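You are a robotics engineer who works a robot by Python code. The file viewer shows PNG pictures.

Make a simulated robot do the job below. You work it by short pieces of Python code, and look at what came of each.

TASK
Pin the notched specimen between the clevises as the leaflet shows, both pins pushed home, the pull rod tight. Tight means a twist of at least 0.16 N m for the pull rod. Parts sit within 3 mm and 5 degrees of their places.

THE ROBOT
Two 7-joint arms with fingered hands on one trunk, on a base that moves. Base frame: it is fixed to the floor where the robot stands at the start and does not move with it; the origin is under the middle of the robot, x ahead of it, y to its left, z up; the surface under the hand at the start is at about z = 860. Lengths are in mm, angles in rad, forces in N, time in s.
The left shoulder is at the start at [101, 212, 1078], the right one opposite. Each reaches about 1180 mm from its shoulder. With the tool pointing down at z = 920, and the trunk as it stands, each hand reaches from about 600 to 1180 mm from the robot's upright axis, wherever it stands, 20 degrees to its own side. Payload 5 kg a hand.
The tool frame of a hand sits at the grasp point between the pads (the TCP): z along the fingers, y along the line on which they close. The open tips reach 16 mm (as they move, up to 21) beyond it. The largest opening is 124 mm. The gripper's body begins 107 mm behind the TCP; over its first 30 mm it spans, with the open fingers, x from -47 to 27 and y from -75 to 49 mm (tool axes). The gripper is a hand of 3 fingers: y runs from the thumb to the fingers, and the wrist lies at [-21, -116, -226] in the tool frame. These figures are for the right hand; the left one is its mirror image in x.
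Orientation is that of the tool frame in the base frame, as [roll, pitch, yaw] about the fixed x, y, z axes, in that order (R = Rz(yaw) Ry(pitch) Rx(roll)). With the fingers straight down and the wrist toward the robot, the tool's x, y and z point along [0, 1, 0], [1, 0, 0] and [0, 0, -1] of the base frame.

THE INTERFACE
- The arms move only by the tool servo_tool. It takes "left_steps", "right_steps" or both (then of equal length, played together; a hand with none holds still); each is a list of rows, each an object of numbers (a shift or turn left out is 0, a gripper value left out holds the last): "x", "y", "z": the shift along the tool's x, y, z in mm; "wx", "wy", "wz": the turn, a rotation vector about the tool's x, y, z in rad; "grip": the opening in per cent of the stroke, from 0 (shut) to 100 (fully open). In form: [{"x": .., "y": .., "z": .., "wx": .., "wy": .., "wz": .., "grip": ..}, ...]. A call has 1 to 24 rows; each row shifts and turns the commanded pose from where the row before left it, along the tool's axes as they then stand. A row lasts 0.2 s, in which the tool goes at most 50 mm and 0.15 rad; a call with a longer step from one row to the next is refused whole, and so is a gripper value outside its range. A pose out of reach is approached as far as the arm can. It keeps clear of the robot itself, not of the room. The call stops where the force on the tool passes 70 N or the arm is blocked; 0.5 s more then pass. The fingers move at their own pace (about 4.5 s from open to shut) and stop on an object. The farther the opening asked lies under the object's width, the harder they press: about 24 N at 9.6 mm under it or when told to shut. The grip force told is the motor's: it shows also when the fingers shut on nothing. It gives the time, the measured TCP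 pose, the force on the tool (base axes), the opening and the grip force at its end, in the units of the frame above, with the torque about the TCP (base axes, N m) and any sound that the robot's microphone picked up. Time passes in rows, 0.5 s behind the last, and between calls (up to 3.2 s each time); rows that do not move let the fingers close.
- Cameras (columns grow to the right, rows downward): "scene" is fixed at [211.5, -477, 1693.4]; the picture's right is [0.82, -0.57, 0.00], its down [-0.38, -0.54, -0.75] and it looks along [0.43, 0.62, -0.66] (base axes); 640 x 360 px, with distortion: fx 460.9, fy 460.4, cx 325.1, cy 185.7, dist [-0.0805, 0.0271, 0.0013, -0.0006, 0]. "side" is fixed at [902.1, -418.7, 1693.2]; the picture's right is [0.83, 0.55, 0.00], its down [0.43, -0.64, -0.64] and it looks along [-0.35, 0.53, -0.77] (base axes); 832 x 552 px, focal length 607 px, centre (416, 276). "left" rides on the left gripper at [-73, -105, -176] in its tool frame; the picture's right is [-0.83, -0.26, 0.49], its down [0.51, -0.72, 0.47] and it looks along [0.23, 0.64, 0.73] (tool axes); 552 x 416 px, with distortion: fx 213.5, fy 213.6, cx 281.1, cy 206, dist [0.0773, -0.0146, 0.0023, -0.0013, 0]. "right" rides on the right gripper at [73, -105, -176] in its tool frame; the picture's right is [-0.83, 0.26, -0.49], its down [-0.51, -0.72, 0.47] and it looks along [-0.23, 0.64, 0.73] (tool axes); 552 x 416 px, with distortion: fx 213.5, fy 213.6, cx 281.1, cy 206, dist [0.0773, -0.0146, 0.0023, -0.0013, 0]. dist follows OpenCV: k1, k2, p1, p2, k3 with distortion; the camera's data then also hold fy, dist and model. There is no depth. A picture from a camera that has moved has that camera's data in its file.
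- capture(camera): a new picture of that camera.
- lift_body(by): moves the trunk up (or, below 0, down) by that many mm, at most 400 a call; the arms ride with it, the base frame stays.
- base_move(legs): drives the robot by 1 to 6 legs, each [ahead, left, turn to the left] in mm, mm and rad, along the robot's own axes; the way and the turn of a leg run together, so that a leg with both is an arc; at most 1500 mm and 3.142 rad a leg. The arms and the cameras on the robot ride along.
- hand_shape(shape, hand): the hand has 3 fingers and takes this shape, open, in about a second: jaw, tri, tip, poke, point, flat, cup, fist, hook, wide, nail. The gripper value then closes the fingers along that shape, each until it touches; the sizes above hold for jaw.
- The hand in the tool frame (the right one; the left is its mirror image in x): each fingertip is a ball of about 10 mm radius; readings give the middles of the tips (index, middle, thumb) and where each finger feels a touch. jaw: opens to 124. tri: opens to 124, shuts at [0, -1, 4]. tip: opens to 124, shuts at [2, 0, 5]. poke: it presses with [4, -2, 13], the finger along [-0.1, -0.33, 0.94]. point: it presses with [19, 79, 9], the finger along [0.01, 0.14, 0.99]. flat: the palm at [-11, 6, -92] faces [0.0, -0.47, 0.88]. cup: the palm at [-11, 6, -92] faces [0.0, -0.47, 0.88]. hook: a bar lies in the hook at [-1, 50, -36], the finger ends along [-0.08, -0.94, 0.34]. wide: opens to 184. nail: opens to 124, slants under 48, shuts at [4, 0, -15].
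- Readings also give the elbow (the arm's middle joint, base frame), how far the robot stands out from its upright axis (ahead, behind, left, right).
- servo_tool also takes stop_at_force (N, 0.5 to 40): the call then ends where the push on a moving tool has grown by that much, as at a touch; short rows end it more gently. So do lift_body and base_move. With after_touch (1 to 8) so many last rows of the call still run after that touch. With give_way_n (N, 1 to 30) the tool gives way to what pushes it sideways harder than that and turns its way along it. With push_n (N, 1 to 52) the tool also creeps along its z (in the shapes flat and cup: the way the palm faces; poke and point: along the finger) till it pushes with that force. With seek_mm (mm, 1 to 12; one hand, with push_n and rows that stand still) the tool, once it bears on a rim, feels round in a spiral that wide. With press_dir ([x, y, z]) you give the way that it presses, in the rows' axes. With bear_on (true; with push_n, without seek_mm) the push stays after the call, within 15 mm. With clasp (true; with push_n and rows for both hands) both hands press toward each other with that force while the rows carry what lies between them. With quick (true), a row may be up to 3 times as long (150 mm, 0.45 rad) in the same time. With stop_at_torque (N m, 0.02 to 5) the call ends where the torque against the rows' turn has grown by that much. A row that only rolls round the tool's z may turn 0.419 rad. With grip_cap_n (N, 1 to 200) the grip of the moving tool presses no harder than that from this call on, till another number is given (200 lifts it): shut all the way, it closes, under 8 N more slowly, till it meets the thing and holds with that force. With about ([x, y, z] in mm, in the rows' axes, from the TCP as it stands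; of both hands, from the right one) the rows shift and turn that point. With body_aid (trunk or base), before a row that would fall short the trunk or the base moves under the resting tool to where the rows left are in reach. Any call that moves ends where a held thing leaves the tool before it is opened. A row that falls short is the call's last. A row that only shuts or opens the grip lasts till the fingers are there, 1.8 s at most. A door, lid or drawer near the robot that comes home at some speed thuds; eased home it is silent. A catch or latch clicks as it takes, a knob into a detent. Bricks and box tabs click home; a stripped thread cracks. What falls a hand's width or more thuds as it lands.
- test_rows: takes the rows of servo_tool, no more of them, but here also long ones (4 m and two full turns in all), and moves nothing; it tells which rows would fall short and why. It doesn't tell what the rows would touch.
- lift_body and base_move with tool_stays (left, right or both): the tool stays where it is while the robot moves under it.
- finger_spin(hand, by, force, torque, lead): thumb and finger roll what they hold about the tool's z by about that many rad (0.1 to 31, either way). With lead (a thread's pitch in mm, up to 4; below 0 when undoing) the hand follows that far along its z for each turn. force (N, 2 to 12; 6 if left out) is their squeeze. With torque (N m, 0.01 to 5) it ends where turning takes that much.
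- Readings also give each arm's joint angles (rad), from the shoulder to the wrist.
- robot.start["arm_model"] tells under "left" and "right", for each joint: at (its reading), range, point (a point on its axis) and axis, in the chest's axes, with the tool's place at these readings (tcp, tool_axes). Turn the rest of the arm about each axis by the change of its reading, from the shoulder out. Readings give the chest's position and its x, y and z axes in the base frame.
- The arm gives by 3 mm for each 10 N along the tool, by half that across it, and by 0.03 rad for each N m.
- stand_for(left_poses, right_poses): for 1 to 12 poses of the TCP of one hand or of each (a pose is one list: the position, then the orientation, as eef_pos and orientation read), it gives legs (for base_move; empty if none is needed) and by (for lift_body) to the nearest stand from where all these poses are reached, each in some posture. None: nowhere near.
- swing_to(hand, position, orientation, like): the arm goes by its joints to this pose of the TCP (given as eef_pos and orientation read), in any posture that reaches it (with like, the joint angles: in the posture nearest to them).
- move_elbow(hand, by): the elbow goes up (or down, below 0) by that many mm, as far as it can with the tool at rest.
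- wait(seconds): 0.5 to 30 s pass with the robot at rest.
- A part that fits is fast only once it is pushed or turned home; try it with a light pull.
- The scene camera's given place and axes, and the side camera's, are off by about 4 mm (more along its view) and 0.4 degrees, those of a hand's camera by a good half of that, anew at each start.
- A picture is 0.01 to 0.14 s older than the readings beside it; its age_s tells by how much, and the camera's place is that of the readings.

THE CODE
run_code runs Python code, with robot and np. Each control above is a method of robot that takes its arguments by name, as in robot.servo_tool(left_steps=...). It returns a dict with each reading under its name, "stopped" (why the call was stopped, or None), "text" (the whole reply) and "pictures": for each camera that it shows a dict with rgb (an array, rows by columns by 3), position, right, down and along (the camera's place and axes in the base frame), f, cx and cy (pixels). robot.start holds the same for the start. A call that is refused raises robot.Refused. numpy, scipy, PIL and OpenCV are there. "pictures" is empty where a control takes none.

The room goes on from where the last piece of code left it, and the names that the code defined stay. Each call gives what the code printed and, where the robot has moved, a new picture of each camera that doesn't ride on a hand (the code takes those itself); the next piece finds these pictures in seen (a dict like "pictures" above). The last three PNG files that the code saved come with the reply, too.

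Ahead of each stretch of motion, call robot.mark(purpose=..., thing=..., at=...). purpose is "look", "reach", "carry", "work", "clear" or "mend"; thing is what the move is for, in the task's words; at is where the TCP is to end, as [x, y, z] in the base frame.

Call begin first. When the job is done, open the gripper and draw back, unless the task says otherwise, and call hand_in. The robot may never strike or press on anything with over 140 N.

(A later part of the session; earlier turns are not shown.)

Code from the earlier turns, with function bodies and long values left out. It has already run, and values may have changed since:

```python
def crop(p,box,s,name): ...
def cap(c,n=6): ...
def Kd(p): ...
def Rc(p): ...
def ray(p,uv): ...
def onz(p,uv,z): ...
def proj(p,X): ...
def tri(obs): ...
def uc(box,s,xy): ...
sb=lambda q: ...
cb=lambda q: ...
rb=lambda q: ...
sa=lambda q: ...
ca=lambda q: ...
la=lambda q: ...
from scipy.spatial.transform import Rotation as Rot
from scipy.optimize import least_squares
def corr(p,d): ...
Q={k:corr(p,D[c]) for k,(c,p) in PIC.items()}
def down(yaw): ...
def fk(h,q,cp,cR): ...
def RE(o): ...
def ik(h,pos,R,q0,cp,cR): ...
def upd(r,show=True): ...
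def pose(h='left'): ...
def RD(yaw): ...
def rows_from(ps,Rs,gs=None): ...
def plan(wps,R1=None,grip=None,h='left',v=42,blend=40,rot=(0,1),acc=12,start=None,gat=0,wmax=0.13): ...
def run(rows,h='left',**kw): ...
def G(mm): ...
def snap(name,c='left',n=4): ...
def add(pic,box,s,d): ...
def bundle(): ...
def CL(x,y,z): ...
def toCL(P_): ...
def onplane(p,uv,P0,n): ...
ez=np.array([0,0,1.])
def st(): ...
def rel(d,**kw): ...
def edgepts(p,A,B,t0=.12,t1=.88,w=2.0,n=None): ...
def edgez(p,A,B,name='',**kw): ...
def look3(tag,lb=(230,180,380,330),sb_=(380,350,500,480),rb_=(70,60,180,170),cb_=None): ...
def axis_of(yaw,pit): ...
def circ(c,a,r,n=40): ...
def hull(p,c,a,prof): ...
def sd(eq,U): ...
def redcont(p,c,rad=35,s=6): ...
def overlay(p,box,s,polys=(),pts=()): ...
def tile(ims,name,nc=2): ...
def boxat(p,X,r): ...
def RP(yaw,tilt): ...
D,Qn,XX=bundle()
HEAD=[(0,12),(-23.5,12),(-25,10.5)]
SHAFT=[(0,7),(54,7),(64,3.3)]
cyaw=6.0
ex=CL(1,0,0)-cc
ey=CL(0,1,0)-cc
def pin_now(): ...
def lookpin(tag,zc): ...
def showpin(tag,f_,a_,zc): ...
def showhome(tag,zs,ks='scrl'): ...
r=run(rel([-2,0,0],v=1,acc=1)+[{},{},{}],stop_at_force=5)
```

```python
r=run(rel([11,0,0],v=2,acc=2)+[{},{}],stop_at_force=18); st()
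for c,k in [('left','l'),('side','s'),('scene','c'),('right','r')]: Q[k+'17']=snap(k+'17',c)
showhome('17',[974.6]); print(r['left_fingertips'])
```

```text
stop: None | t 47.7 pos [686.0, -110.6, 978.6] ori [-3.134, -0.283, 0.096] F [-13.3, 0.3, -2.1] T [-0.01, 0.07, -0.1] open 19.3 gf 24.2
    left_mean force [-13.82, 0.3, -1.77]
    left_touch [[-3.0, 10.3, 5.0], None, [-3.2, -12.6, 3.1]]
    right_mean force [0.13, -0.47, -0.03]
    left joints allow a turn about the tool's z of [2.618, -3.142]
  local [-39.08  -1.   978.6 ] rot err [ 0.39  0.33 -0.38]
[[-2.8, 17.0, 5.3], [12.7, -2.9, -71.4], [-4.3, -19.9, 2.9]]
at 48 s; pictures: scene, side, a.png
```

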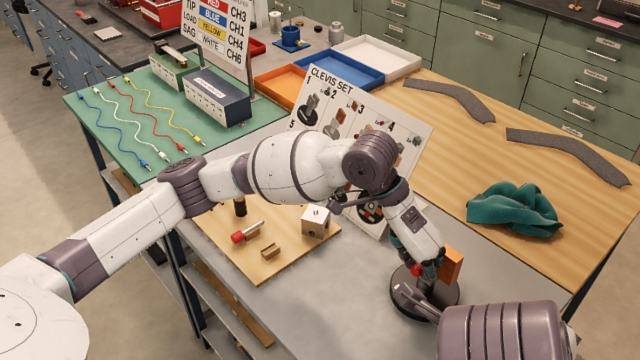

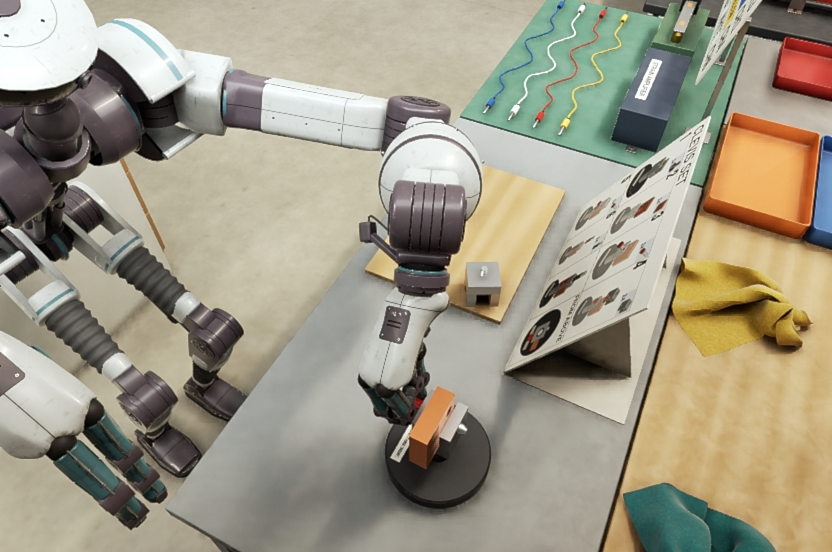

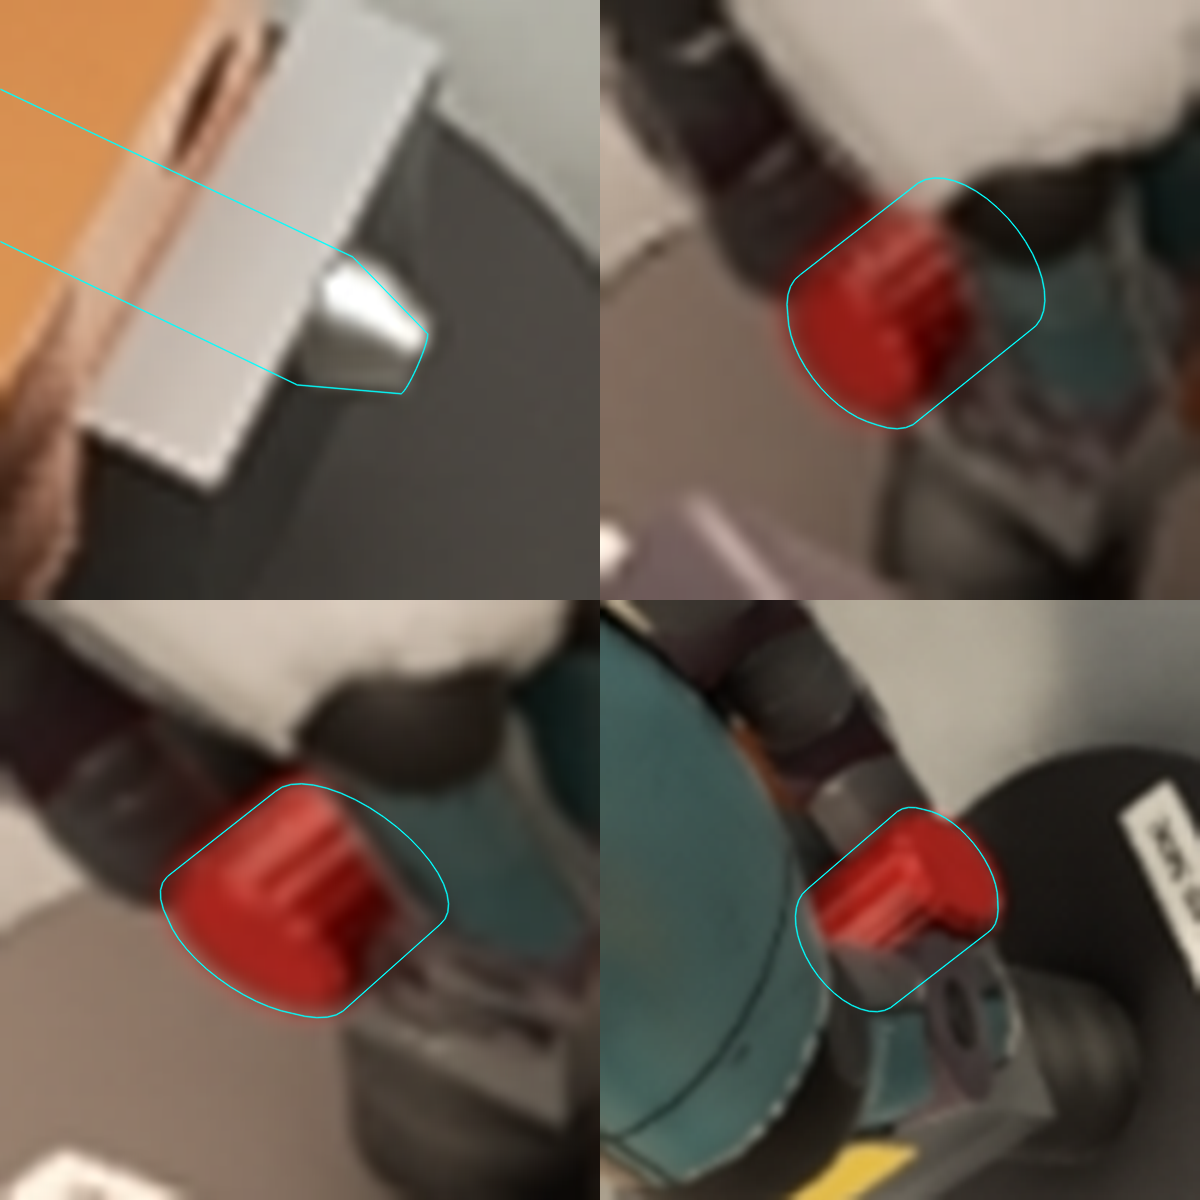

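```python
p,R=pose()
robot.mark(purpose='clear',thing='lower pin',at=(p-50*ex+[0,15,35]).tolist())
r=run(rel([-7,0,0],v=4,acc=4)+[{'grip':G(46)}]); st()
p,R=pose()
r=run(plan([p-30*ex+8*ez,p-52*ex+12*ey+35*ez],v=25,acc=9,blend=25))
for c,k in [('left','l'),('side','s'),('scene','c'),('right','r')]: Q[k+'18']=snap(k+'18',c)
showhome('18',[974.6])
U=np.array([XX[k] for k in ['u1','u2','u3','u4']]); print(U,U.mean(0),XX['stud'],XX['u1b'],XX['uhole'],XX['rodtop'])
for a,b,o in [(0,1,0),(3,2,0),(3,0,-90),(2,1,-90)]: d=U[b]-U[a]; print(np.degrees(np.arctan2(d[1],d[0]))+o,np.linalg.norm(d))
```

```text
stop: None | t 49.6 pos [683.9, -109.4, 979.2] ori [-3.137, -0.287, 0.102] F [0.9, -0.3, -0.4] T [0.01, -0.03, -0.03] open 46.2 gf 0.0
    left joints allow a turn about the tool's z of [2.618, -3.142]
  local [-41.05   0.41 979.2 ] rot err [ 0.25  0.08 -0.08]
stop: None | t 51.0 pos [632.0, -103.1, 1013.5] ori [-3.137, -0.287, 0.101] F [-0.3, -0.8, -0.4] T [-0.03, 0.0, 0.01] open 46.4 gf 0.0
    left joints allow a turn about the tool's z of [2.793, -3.142]
[[594.619 183.947 926.48 ]
 [638.584 214.044 924.856]
 [669.364 170.689 925.56 ]
 [624.668 140.055 925.822]] [631.809 177.184 925.68 ] [632.081 177.087 939.609] [595.206 183.506 873.183] [609.143 162.061 886.753] [507.34  331.863 951.378]
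34.394604669961424 53.30581919981256
34.42643077733386 54.186926839120275
34.396583135987086 53.19649308512068
35.372093369919085 53.17473802435603
at 51 s; pictures: scene, side, a.png
```

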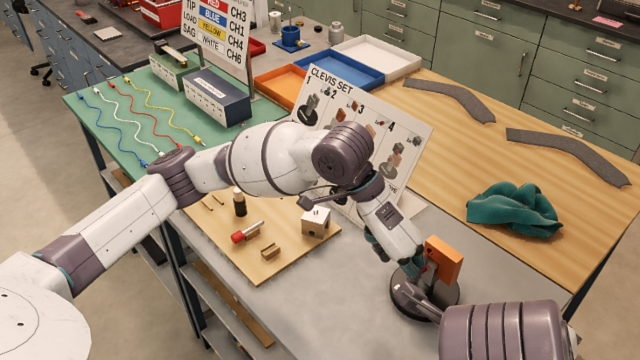

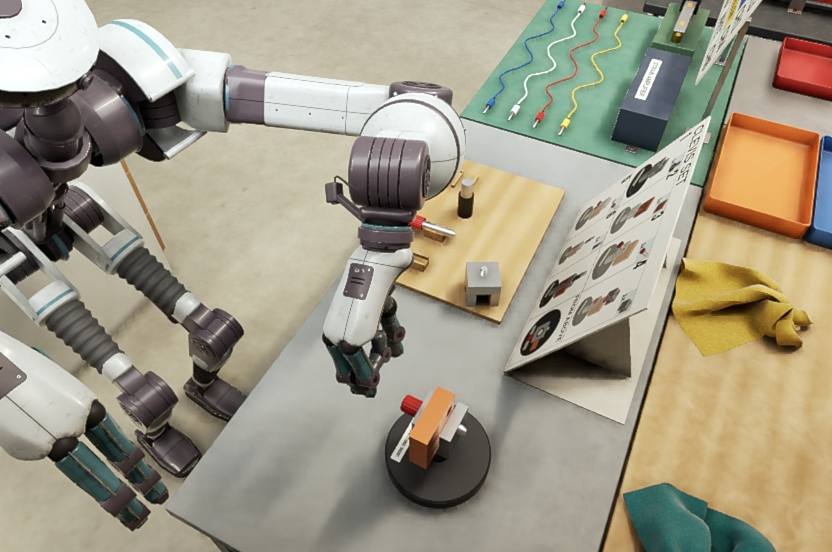

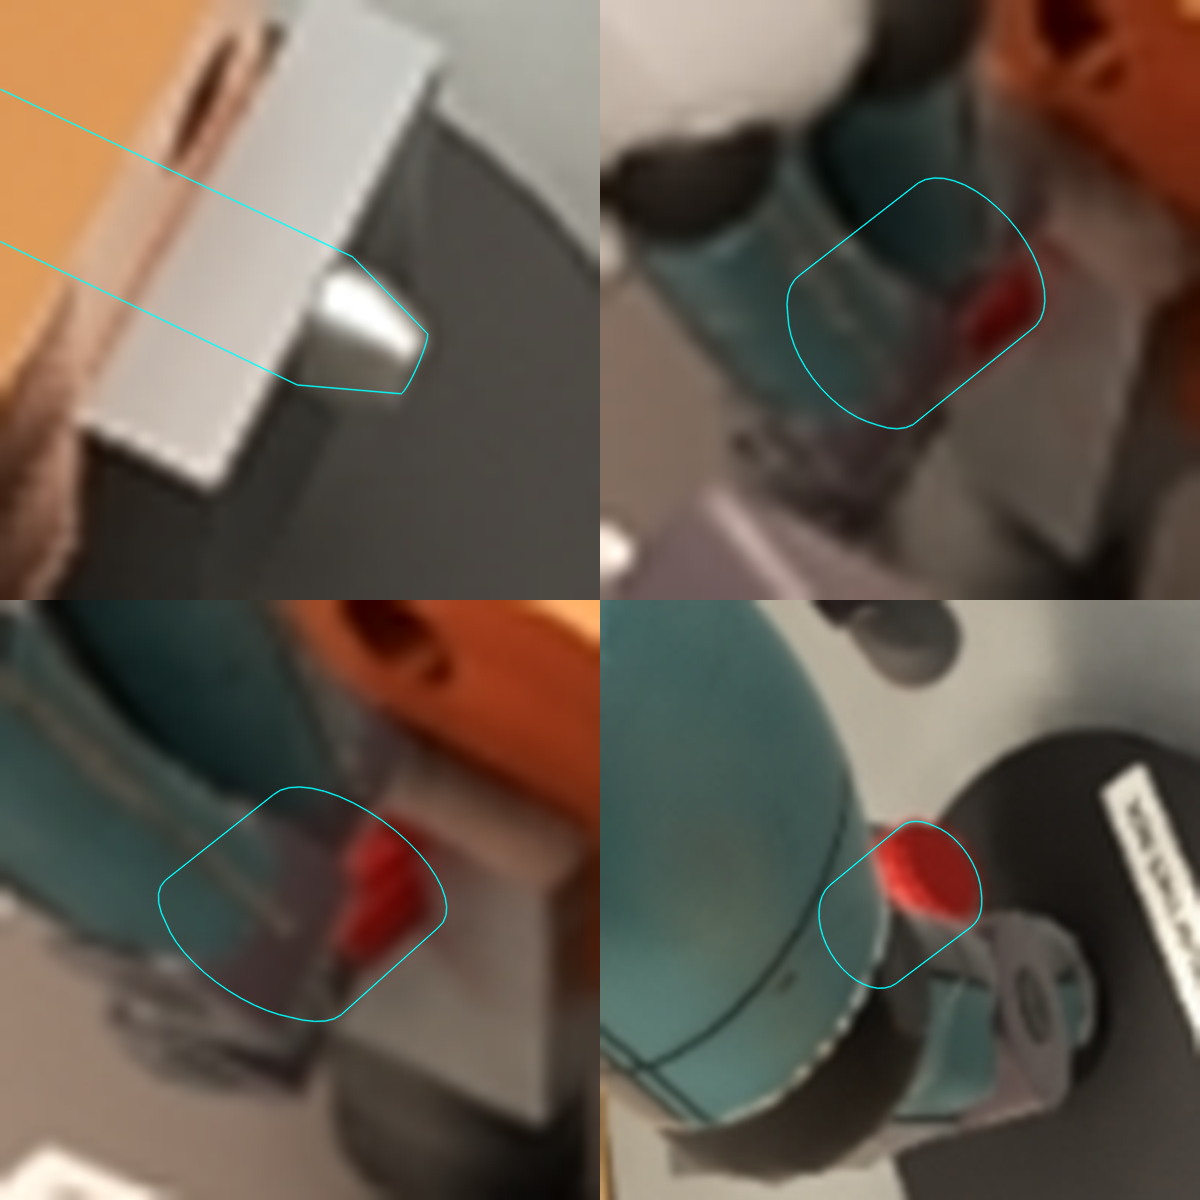

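```python
uyaw=34.6; uc0=np.array([631.9,177.2,925.6]); uex=axis_of(np.radians(uyaw),0); uey=np.cross(ez,uex)
tcpU=uc0-2.5*uey-12*ez
robot.mark(purpose='reach',thing='upper clevis',at=tcpU.tolist())
rows=plan([[612,60,1025],tcpU+[0,-5,85],tcpU+[0,0,52]],RD(uyaw),grip=G(80),blend=70,rot=(0.04,0.97),wmax=0.148)
def sweep(rows,pts):
    p,R=pose(); out=[]
    for r in rows:
        p=p+R@np.array([r.get(k,0) for k in 'xyz']); R=R@Rot.from_rotvec([r.get(k,0) for k in('wx','wy','wz')]).as_matrix()
        out.append([p+R@np.array(q) for q in pts])
    return np.array(out)
def boxdist(W,lo,hi):
    L_=np.array([toCL(w) for w in W.reshape(-1,3)]); return np.linalg.norm(np.maximum(0,np.maximum(np.array(lo)-L_,L_-np.array(hi))),axis=1).min()
hp=[(x,y,z) for x in(-25,30) for y in(-83,0,45,91) for z in(15,-30)]
W=sweep(rows,hp); print(len(rows),boxdist(W,(-12,-60,950),(12,15,1027)),boxdist(W,(-52,-27,930),(27,27,988)),W[...,0].max(),W[...,2].min())
print(robot.test_rows(left_steps=rows)['text'])
if boxdist(W,(-12,-60,950),(12,15,1027))>15 and boxdist(W,(-52,-27,930),(27,27,988))>8:
    upd(robot.hand_shape(shape='jaw',hand='left'))
    r=run(rows); print(r['left_joint angles'],r['left_fingertips'])
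    for c,k in [('left','l'),('side','s'),('scene','c'),('right','r')]: Q[k+'19']=snap(k+'19',c)
    showhome('19',[974.6],'scr'); crop(Q['l19'],(220,180,380,340),7,'b.png')
```

```text
18 12.781532321884406 19.52633813052241 724.9975345050041 950.6
every row is in reach
left fingertips at the last pose, as now bent (base frame): [[660.0, 193.0, 960.0], [622.0, 184.0, 1022.0], [604.0, 156.0, 962.0]]
at 51 s; pictures: scene, side
```

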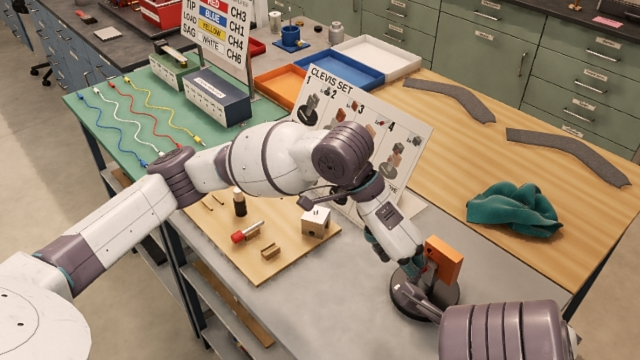

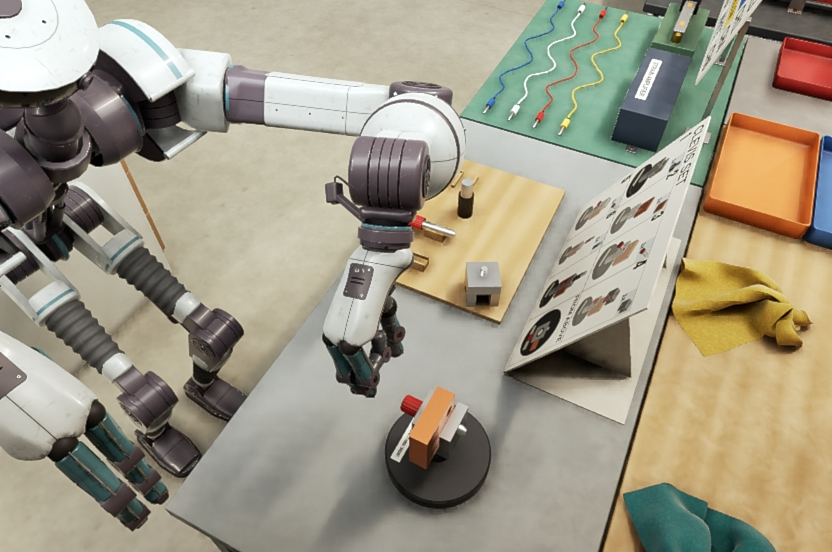

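```python
rows=plan([[595,50,1025],tcpU+[0,-5,85],tcpU+[0,0,52]],RD(uyaw),grip=G(80),blend=80,rot=(0.08,0.98),wmax=0.148)
W=sweep(rows,hp); d1=boxdist(W,(-12,-60,950),(12,15,1027)); print(len(rows),d1,boxdist(W,(-52,-27,930),(27,27,988)))
assert d1>18
upd(robot.hand_shape(shape='jaw',hand='left'))
r=run(rows); print(r['left_joint angles'],r['left_fingertips'])
for c,k in [('left','l'),('side','s'),('scene','c'),('right','r')]: Q[k+'19']=snap(k+'19',c)
showhome('19',[974.6],'scr')
def ubox(c,e1,e2,e3=ez):
    top=[c+a*27*e1+b*27*e2 for a,b in[(-1,-1),(1,-1),(1,1),(-1,1)]]
    face=[c-27*e2+a*e1+z*e3 for a,z in[(-27,0),(27,0),(27,-53.6),(12.5,-53.6),(12.5,-20.4),(-12.5,-20.4),(-12.5,-53.6),(-27,-53.6)]]
    return top,face
tile([overlay(Q[k],boxat(Q[k],uc0,55),6,[proj(Q[k],x) for x in ubox(uc0,uex,uey)]) for k in ['l19','s19']],'b.png')
```

```text
19 27.84947053973445 21.2903368292678
stop: None | t 51.9 pos [632.2, -102.9, 1013.7] ori [-3.136, -0.286, 0.1] F [0.0, -0.5, 0.6] T [0.0, 0.02, 0.0] open 113.2 gf 0.0
stop: None | t 56.2 pos [633.2, 175.8, 965.1] ori [-3.14, 0.003, 2.174] F [0.6, -0.6, 0.6] T [0.0, -0.03, 0.01] open 79.8 gf 0.0
    left joints allow a turn about the tool's z of [4.189, -1.745]
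[2.059, 0.916, -1.133, 1.984, 0.937, -1.881, 1.436] [[-9.2, 49.9, 5.2], [14.8, 49.8, 4.9], [-0.1, -50.8, 4.1]]
at 56 s; pictures: scene, side, a.png, b.png
```

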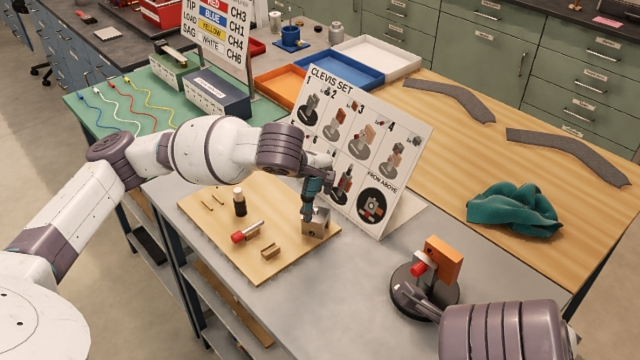

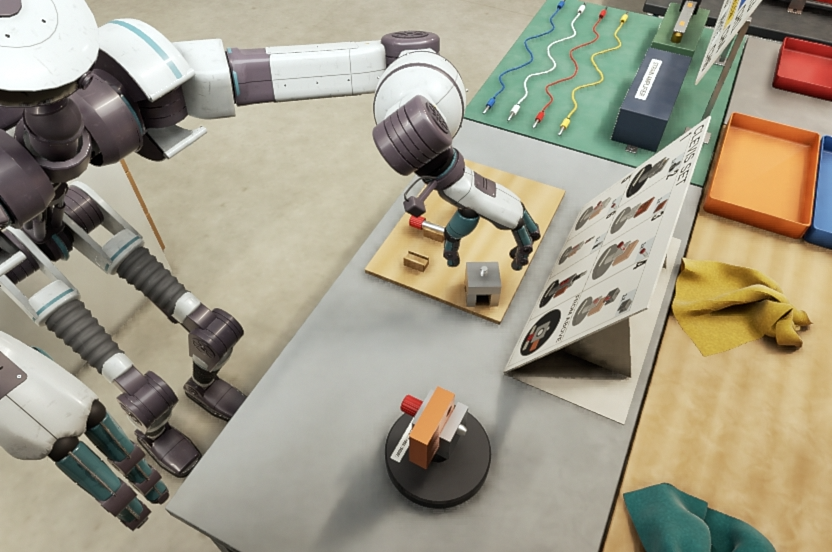

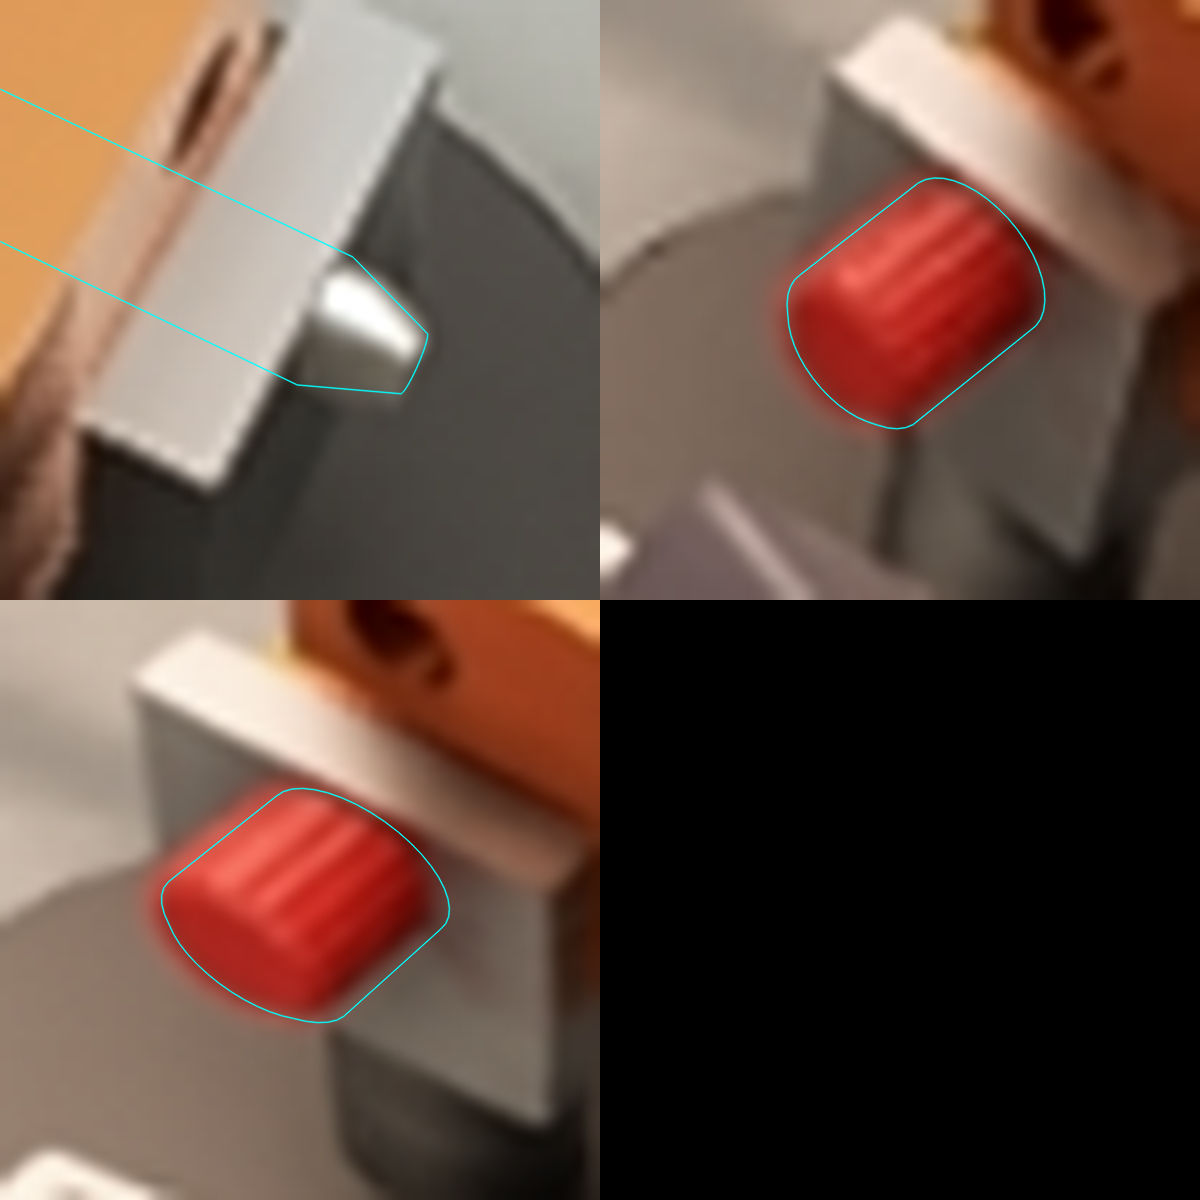

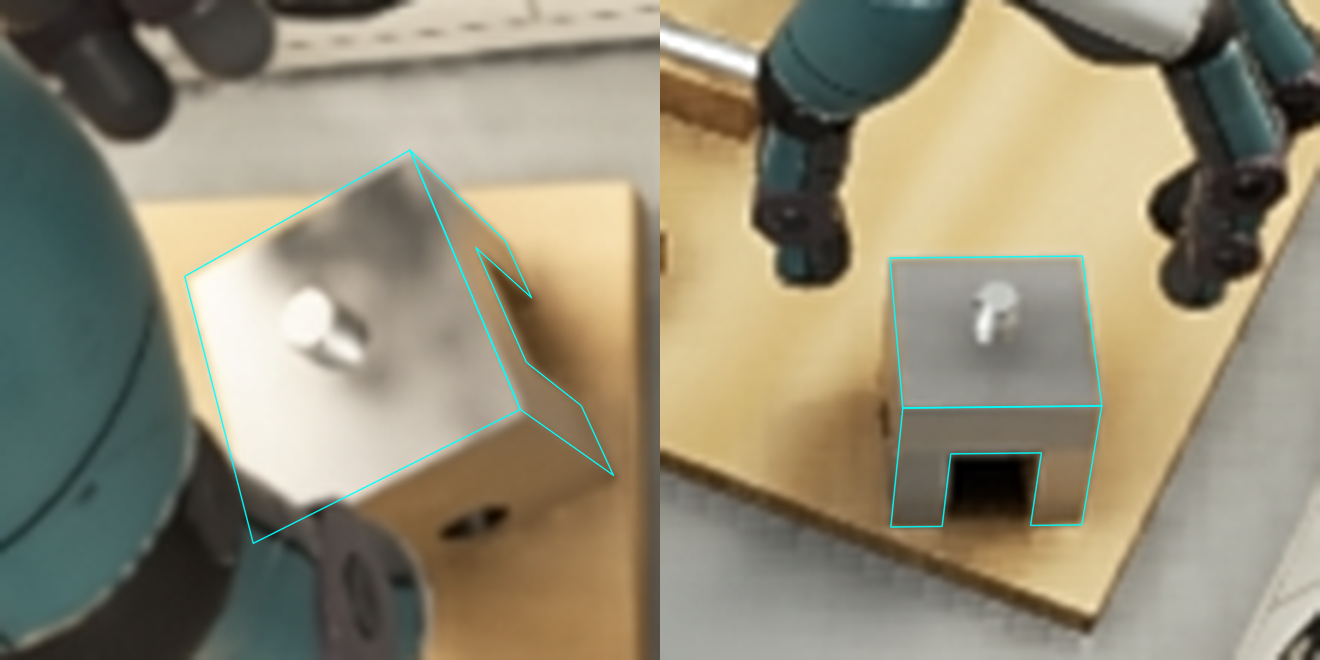

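```python
Rgoal=RD(uyaw)
r=run(plan([tcpU-0.5*uex],Rgoal,v=20,acc=8)+[{'grip':0}]); print(tcpU,r['left_fingertips'])
for c,k in [('left','l'),('side','s')]: Q[k+'20']=snap(k+'20',c)
tile([overlay(Q[k],boxat(Q[k],uc0,55),6,[proj(Q[k],x) for x in ubox(uc0,uex,uey)]) for k in ['l20','s20']],'b.png')
p,R=pose(); uin=(R.T@(uc0-p),R.T@np.array([uex,uey,ez]).T); print(uin)
```

```text
stop: None | t 59.5 pos [634.5, 175.1, 912.3] ori [3.136, -0.001, 2.179] F [1.7, 1.1, -0.7] T [0.0, -0.05, -0.05] open 48.1 gf 23.8
    left_touch [[-8.7, 26.6, 4.7], [16.1, 26.4, 4.9], [-0.4, -26.9, 3.9]]
    left joints allow a turn about the tool's z of [4.189, -1.571]
[633.32  175.142 913.6  ] [[-7.9, 32.6, 4.8], [16.4, 34.4, 5.1], [-0.1, -35.1, 3.6]]
(array([  3.222,  -0.859, -13.302]), array([[-0.004,  1.   ,  0.001],
       [ 1.   ,  0.004,  0.006],
       [ 0.006,  0.001, -1.   ]]))
at 60 s; pictures: scene, side, b.png
```

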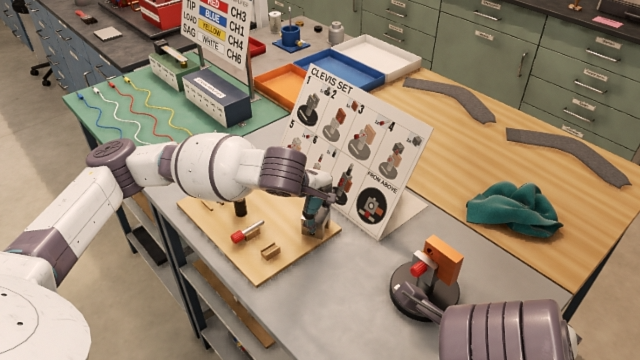

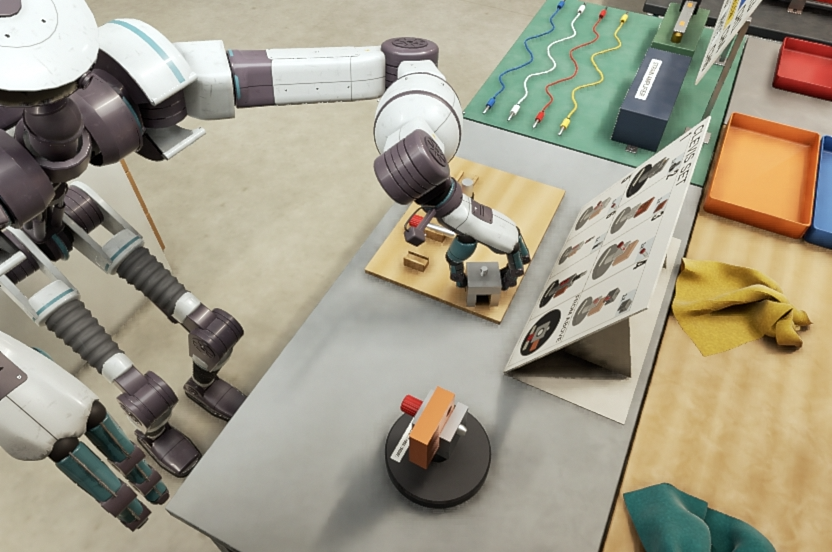

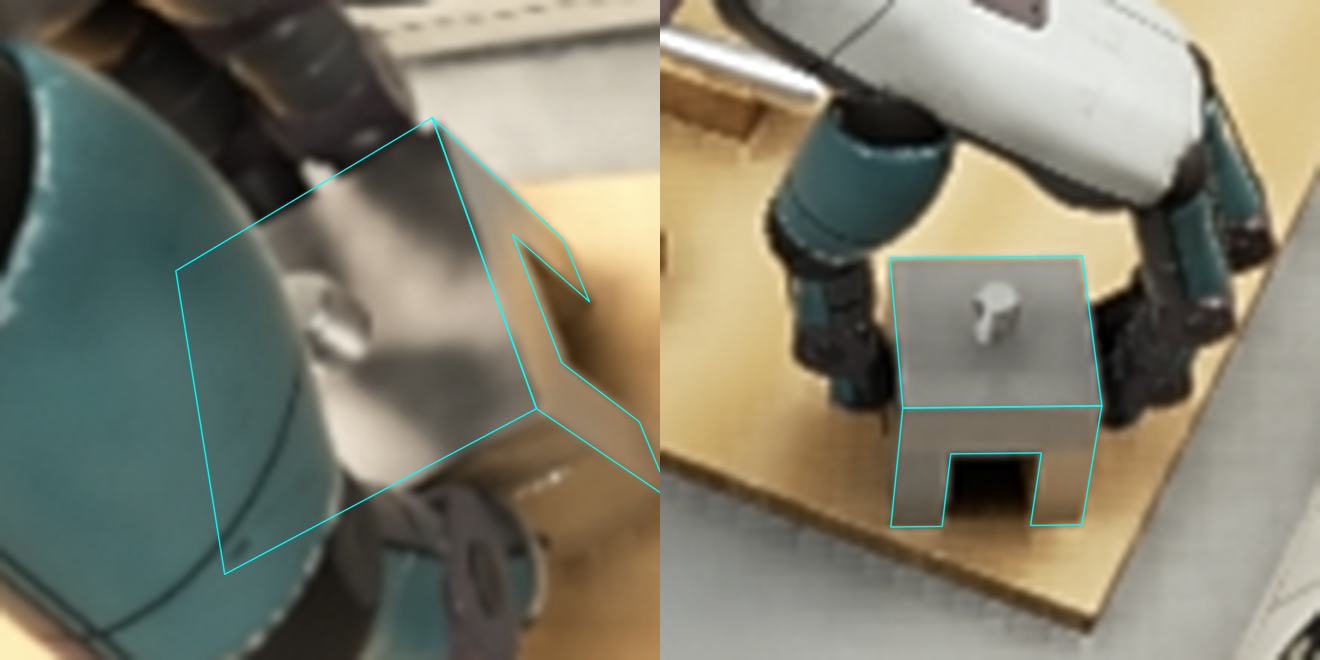

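```python
Rgoal=RD(cyaw+0.5)
robot.mark(purpose='carry',thing='upper clevis',at=CL(0,-3,1035).tolist())
p,R=pose()
rows=plan([p+[0,0,90],CL(-25,110,1112),CL(0,-0.5,1108),CL(0,-0.5,1077)],Rgoal,blend=60,rot=(0.08,0.85),acc=8)
W=sweep(rows,[(x,y,41) for x in(-24,30) for y in(-27,0,27)]); print(len(rows),boxdist(W[:-3],(-12,-60,950),(12,15,1027)),robot.test_rows(left_steps=rows)['text'])
r=run(rows); st(); print(r['left_joint angles'])
def up_now():
    p,R=pose(); M=R@uin[1]; return p+R@uin[0],M[:,0],M[:,1],M[:,2]
def specbox(): return [[CL(x,y,1027) for x,y in[(-12,-60),(12,-60),(12,15),(-12,15)]]]
def showup(tag,m,lines=True):
    for k,nm in zip('slr','abc'):
        q=Q[k+tag]; rad={'s':50,'l':62,'r':50}[k]; b=boxat(q,m[0]-30*ez-15*ey,rad); s=700/(2*rad)
        tile([overlay(q,b,s),overlay(q,b,s,[proj(q,x) for x in list(ubox(*m))+specbox()+[circ(m[0]-27*m[1]-40*m[3],m[1],7.5)]])],nm+'.png')
def all4(tag,n=5):
    for c,k in [('left','l'),('side','s'),('scene','c'),('right','r')]: Q[k+tag]=snap(k+tag,c,n)
all4('21'); m=up_now(); print(toCL(m[0])); showup('21',m)
```

```text
15 38.9248525691055 every row is in reach
left fingertips at the last pose, as now bent (base frame): [[756.0, -111.0, 1073.0], [754.0, -87.0, 1073.0], [688.0, -110.0, 1075.0]]
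stop: None | t 63.8 pos [722.6, -104.4, 1077.7] ori [-3.141, 0.009, 1.685] F [0.1, 0.4, -8.7] T [-0.01, -0.02, 0.0] open 45.9 gf 24.0
    left_touch [[-8.1, 25.9, 5.9], [16.3, 25.3, 4.7], [1.6, -27.9, 3.7]]
    left joints allow a turn about the tool's z of [2.443, -1.92]
  local [  -2.04    1.34 1077.7 ] rot err [-0.52 -0.02  0.04]
[2.325, 0.412, -1.25, 1.569, 1.061, -1.705, 1.148]
[  -2.919    4.67  1090.973]
at 64 s; pictures: scene, side, a.png, b.png, c.png
```

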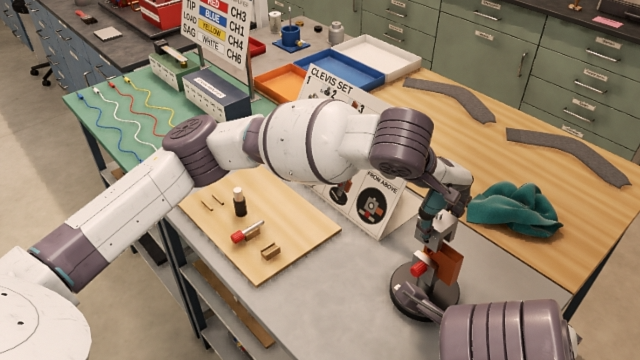

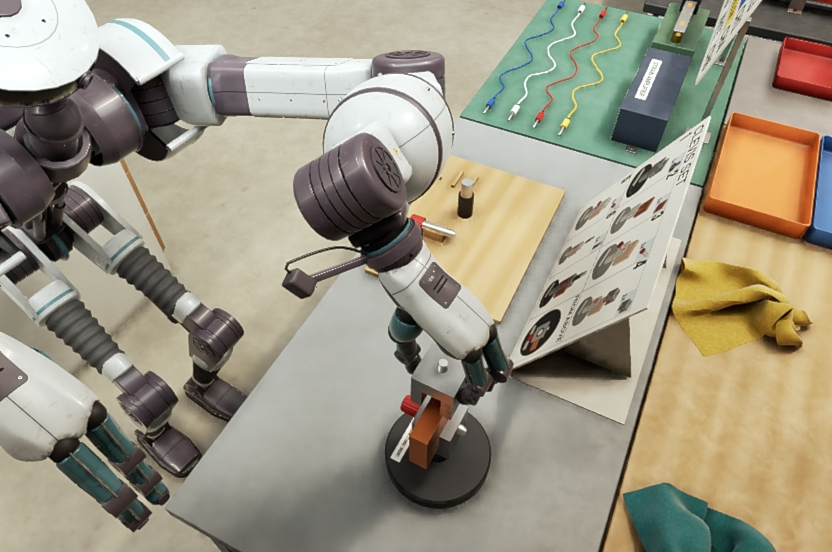

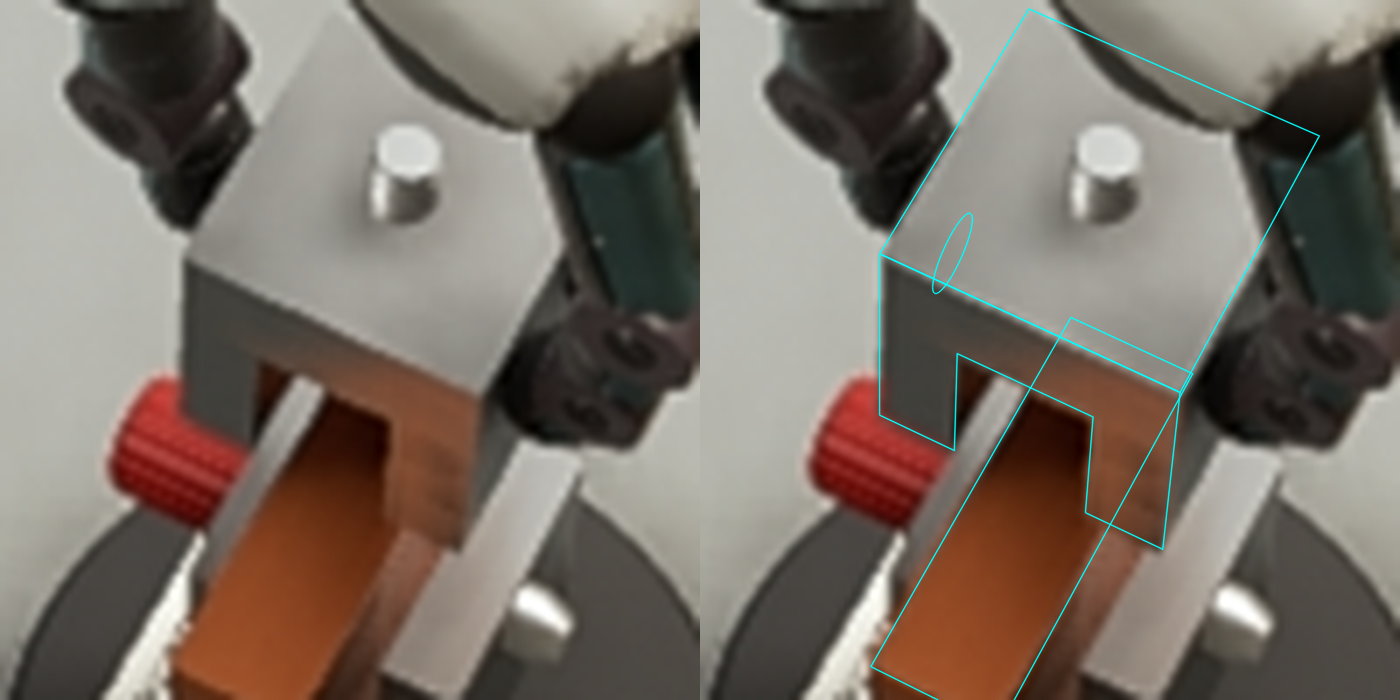

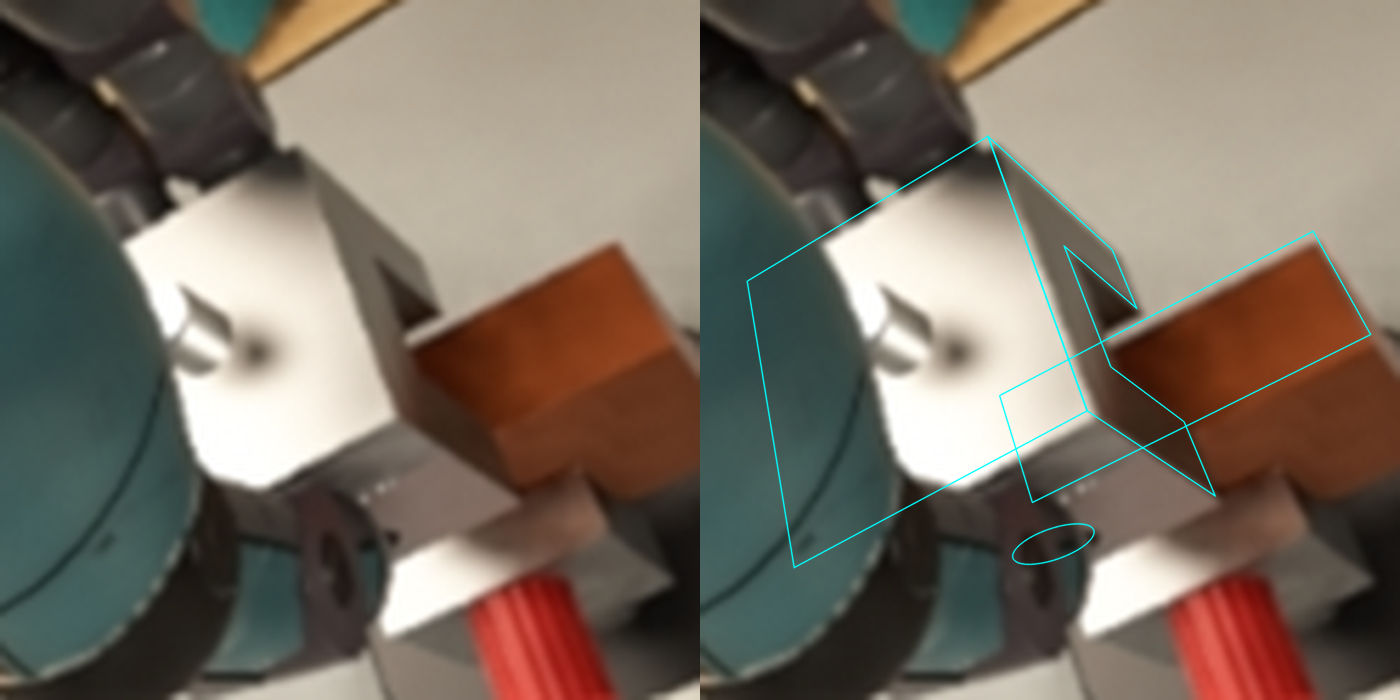

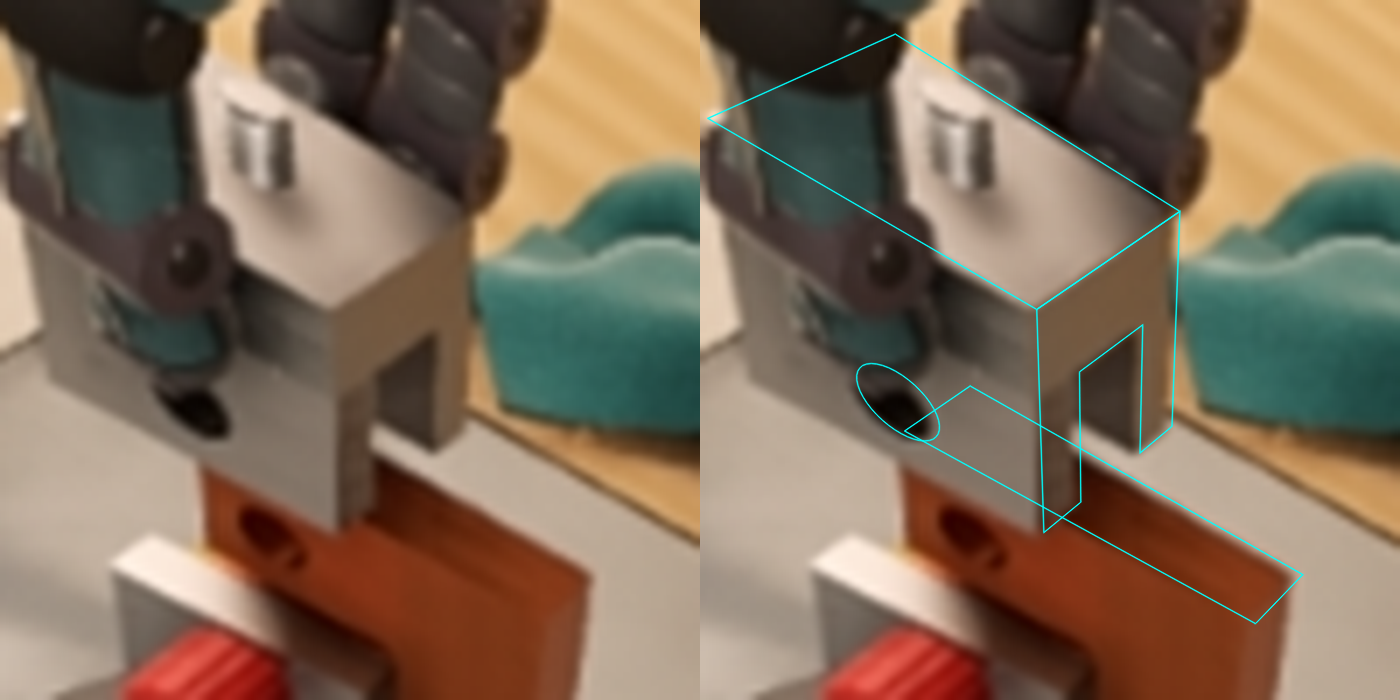

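```python
def UE(k):
    E=[((-27,-27,0),(27,-27,0)),((27,-27,0),(27,-27,-53.6)),((12.5,-27,-21),(12.5,-27,-53.6))]
    if k=='s': E+=[((-27,-27,0),(-27,0,0)),((27,-27,0),(27,3,0)),((-27,-27,0),(-27,-27,-53.6)),((-12.5,-27,-21),(-12.5,-27,-45)),((-12.5,-27,-20.4),(12.5,-27,-20.4)),((-27,-27,-53.6),(-12.5,-27,-53.6))]
    if k=='l': E+=[((-27,-27,0),(-27,-5,0)),((27,-15,0),(27,8,0)),((-27,-27,-53.6),(-27,-3,-53.6)),((12.5,-27,-53.6),(12.5,-19,-53.6)),((12.5,-27,-53.6),(27,-27,-53.6))]
    if k=='r': E+=[((-27,-27,0),(-27,-12,0)),((27,-15,0),(27,12,0)),((-27,-27,0),(-27,-27,-53.6)),((-12.5,-27,-21),(-12.5,-27,-50)),((-12.5,-27,-20.4),(12.5,-27,-20.4)),((-27,-27,-53.6),(-27,27,-53.6)),((12.5,-27,-53.6),(12.5,-15,-53.6)),((-27,27,-25),(-27,27,-53.6))]
    return E
def SE(k):
    E=[((-12,-60,1027),(12,-60,1027)),((-12,-60,1027),(-12,-25,1027)),((12,-60,1027),(12,-25,1027)),((12,-60,1027),(12,-60,955))]
    if k=='s': E+=[((-12,-25,1027),(-12,3,1027)),((-12,-60,1027),(-12,-60,955))]
    if k=='r': E+=[((-12,15,1018),(-12,15,1000)),((-12,-60,955),(-12,-32,955))]
    return E
def fitup(tag,m,UE=UE,ks='slr',SE=SE):
    M0=np.array(m[1:]).T; x=np.zeros(6+2*len(ks))
    def mod(x): return m[0]+x[:3],Rot.from_rotvec(x[3:6]).as_matrix()@M0
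    for it in range(2):
        data=[]; c,M=mod(x)
        for i,k in enumerate(ks):
            q=dict(Q[k+tag]); q['cx']+=x[6+2*i]; q['cy']+=x[7+2*i]
            for a,b in UE(k):
                U=edgepts(q,c+M@np.array(a),c+M@np.array(b),w=2.6 if it==0 else 1.3)
                if len(U): data.append((i,k,1,np.array([a,b],float),U))
            for a,b in SE(k):
                U=edgepts(q,CL(*a),CL(*b),w=2.6 if it==0 else 1.3)
                if len(U): data.append((i,k,0,np.array([CL(*a),CL(*b)]),U))
        def f(x):
            c,M=mod(x); r=[x[3:6]*20]
            for i,k,mv,AB,U in data:
                a,b=proj(Q[k+tag],c+AB@M.T if mv else AB)+x[6+2*i:8+2*i]; d=(b-a)/np.linalg.norm(b-a)
                r.append((U-a)@np.array([-d[1],d[0]]))
            return np.concatenate(r)
        s=least_squares(f,x,loss='soft_l1',f_scale=.3); x=s.x
    c,M=mod(x); B=np.array([ex,ey,ez]).T
    print('top',toCL(c),'bottom',toCL(c-53.6*M[:,2]),'rot(local,deg)',np.degrees(Rot.from_matrix(B.T@M).as_rotvec()),'px',x[6:],'sd',np.std(s.fun))
    return (c,M[:,0],M[:,1],M[:,2])
m2=fitup('21',m); _=fitup('21',m,ks='sl'); _=fitup('21',m,ks='sr')
for k in ['s19','r19','c19']:
    edgez(Q[k],(-12,-60,1027),(-12,15,1027),k);edgez(Q[k],(12,-60,1027),(12,15,1027),k);edgez(Q[k],(-12,15,1027),(12,15,1027),k);edgez(Q[k],(-12,-60,1027),(12,-60,1027),k)
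```

```text
top [  -2.326    4.219 1090.404] bottom [  -2.562    3.83  1036.806] rot(local,deg) [-0.415  0.253  0.19 ] px [-0.314 -0.162  0.959  1.607 -1.297 -0.008] sd 0.28852216251710444
top [  -2.23     4.224 1090.228] bottom [  -2.386    3.936 1036.629] rot(local,deg) [-0.308  0.167  0.002] px [-0.334 -0.226  0.929  1.622] sd 0.2951374581330315
top [  -2.04     4.402 1090.235] bottom [  -2.631    3.777 1036.642] rot(local,deg) [-0.668  0.633  0.183] px [-0.392 -0.132 -1.272  0.023] sd 0.27106272947272014
s19 x=-12.55 at y=-20.4 yaw=-0.42 sd=0.19 n=27
s19 x=12.14 at y=-23.4 yaw=-0.75 sd=1.10 n=26
s19 y=15.12 at x=-0.0 yaw=0.63 sd=0.12 n=9
s19 y=-60.18 at x=0.0 yaw=0.61 sd=0.05 n=10
r19 x=-13.02 at y=-22.7 yaw=-0.33 sd=0.17 n=28
r19 x=11.32 at y=-22.6 yaw=-0.48 sd=0.20 n=27
r19 y=16.82 at x=1.4 yaw=-1.05 sd=0.09 n=5
r19 y=-59.78 at x=0.1 yaw=-6.72 sd=0.88 n=4
c19 x=-12.83 at y=-22.7 yaw=-0.31 sd=0.15 n=19
c19 x=11.95 at y=-22.5 yaw=-0.29 sd=0.15 n=19
c19 y=15.77 at x=0.3 yaw=-0.24 sd=0.10 n=5
c19 y=-59.69 at x=0.1 yaw=1.49 sd=0.24 n=5
at 64 s; pictures: none, as the robot has not moved
```

```python
p,R=pose(); uin=(R.T@(m2[0]-p),R.T@np.array(m2[1:]).T)
R1=Rot.from_rotvec(np.radians(0.4*ex-0.25*ey-0.35*ez)).as_matrix()@R
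r=run(plan([p+2.45*ex-1.6*ey-7*ez],R1,v=4,acc=3),stop_at_force=4); st()
all4('22'); m=up_now(); m2=fitup('22',m); _=fitup('22',m,ks='sl'); _=fitup('22',m,ks='sr'); showup('22',m2)
```

```text
stop: None | t 64.8 pos [726.0, -105.4, 1070.3] ori [3.141, -0.011, 1.674] F [-0.8, -0.4, -8.0] T [-0.04, 0.0, -0.03] open 45.9 gf 24.1
    left_touch [[-8.4, 26.2, 5.4], [16.0, 25.9, 5.0], [0.2, -28.2, 3.6]]
    left joints allow a turn about the tool's z of [2.443, -1.92]
  local [   1.24   -0.01 1070.3 ] rot err [ 0.63  0.03 -0.59]
top [  -0.302    1.659 1083.17 ] bottom [  -0.413    2.173 1029.573] rot(local,deg) [ 0.549  0.121 -0.361] px [-0.326 -0.125  0.991  1.545 -1.244  0.053] sd 0.32443401365205254
top [   0.138    1.373 1083.714] bottom [  -0.847    1.829 1030.125] rot(local,deg) [0.49  1.052 0.26 ] px [-0.391 -0.145  0.897  1.604] sd 0.33416448064419396
top [  -0.08     1.9   1082.805] bottom [  -0.508    2.05  1029.206] rot(local,deg) [ 0.159  0.458 -0.31 ] px [-0.395 -0.075 -1.241  0.039] sd 0.3272659176146554
at 65 s; pictures: scene, side, a.png, b.png, c.png
```

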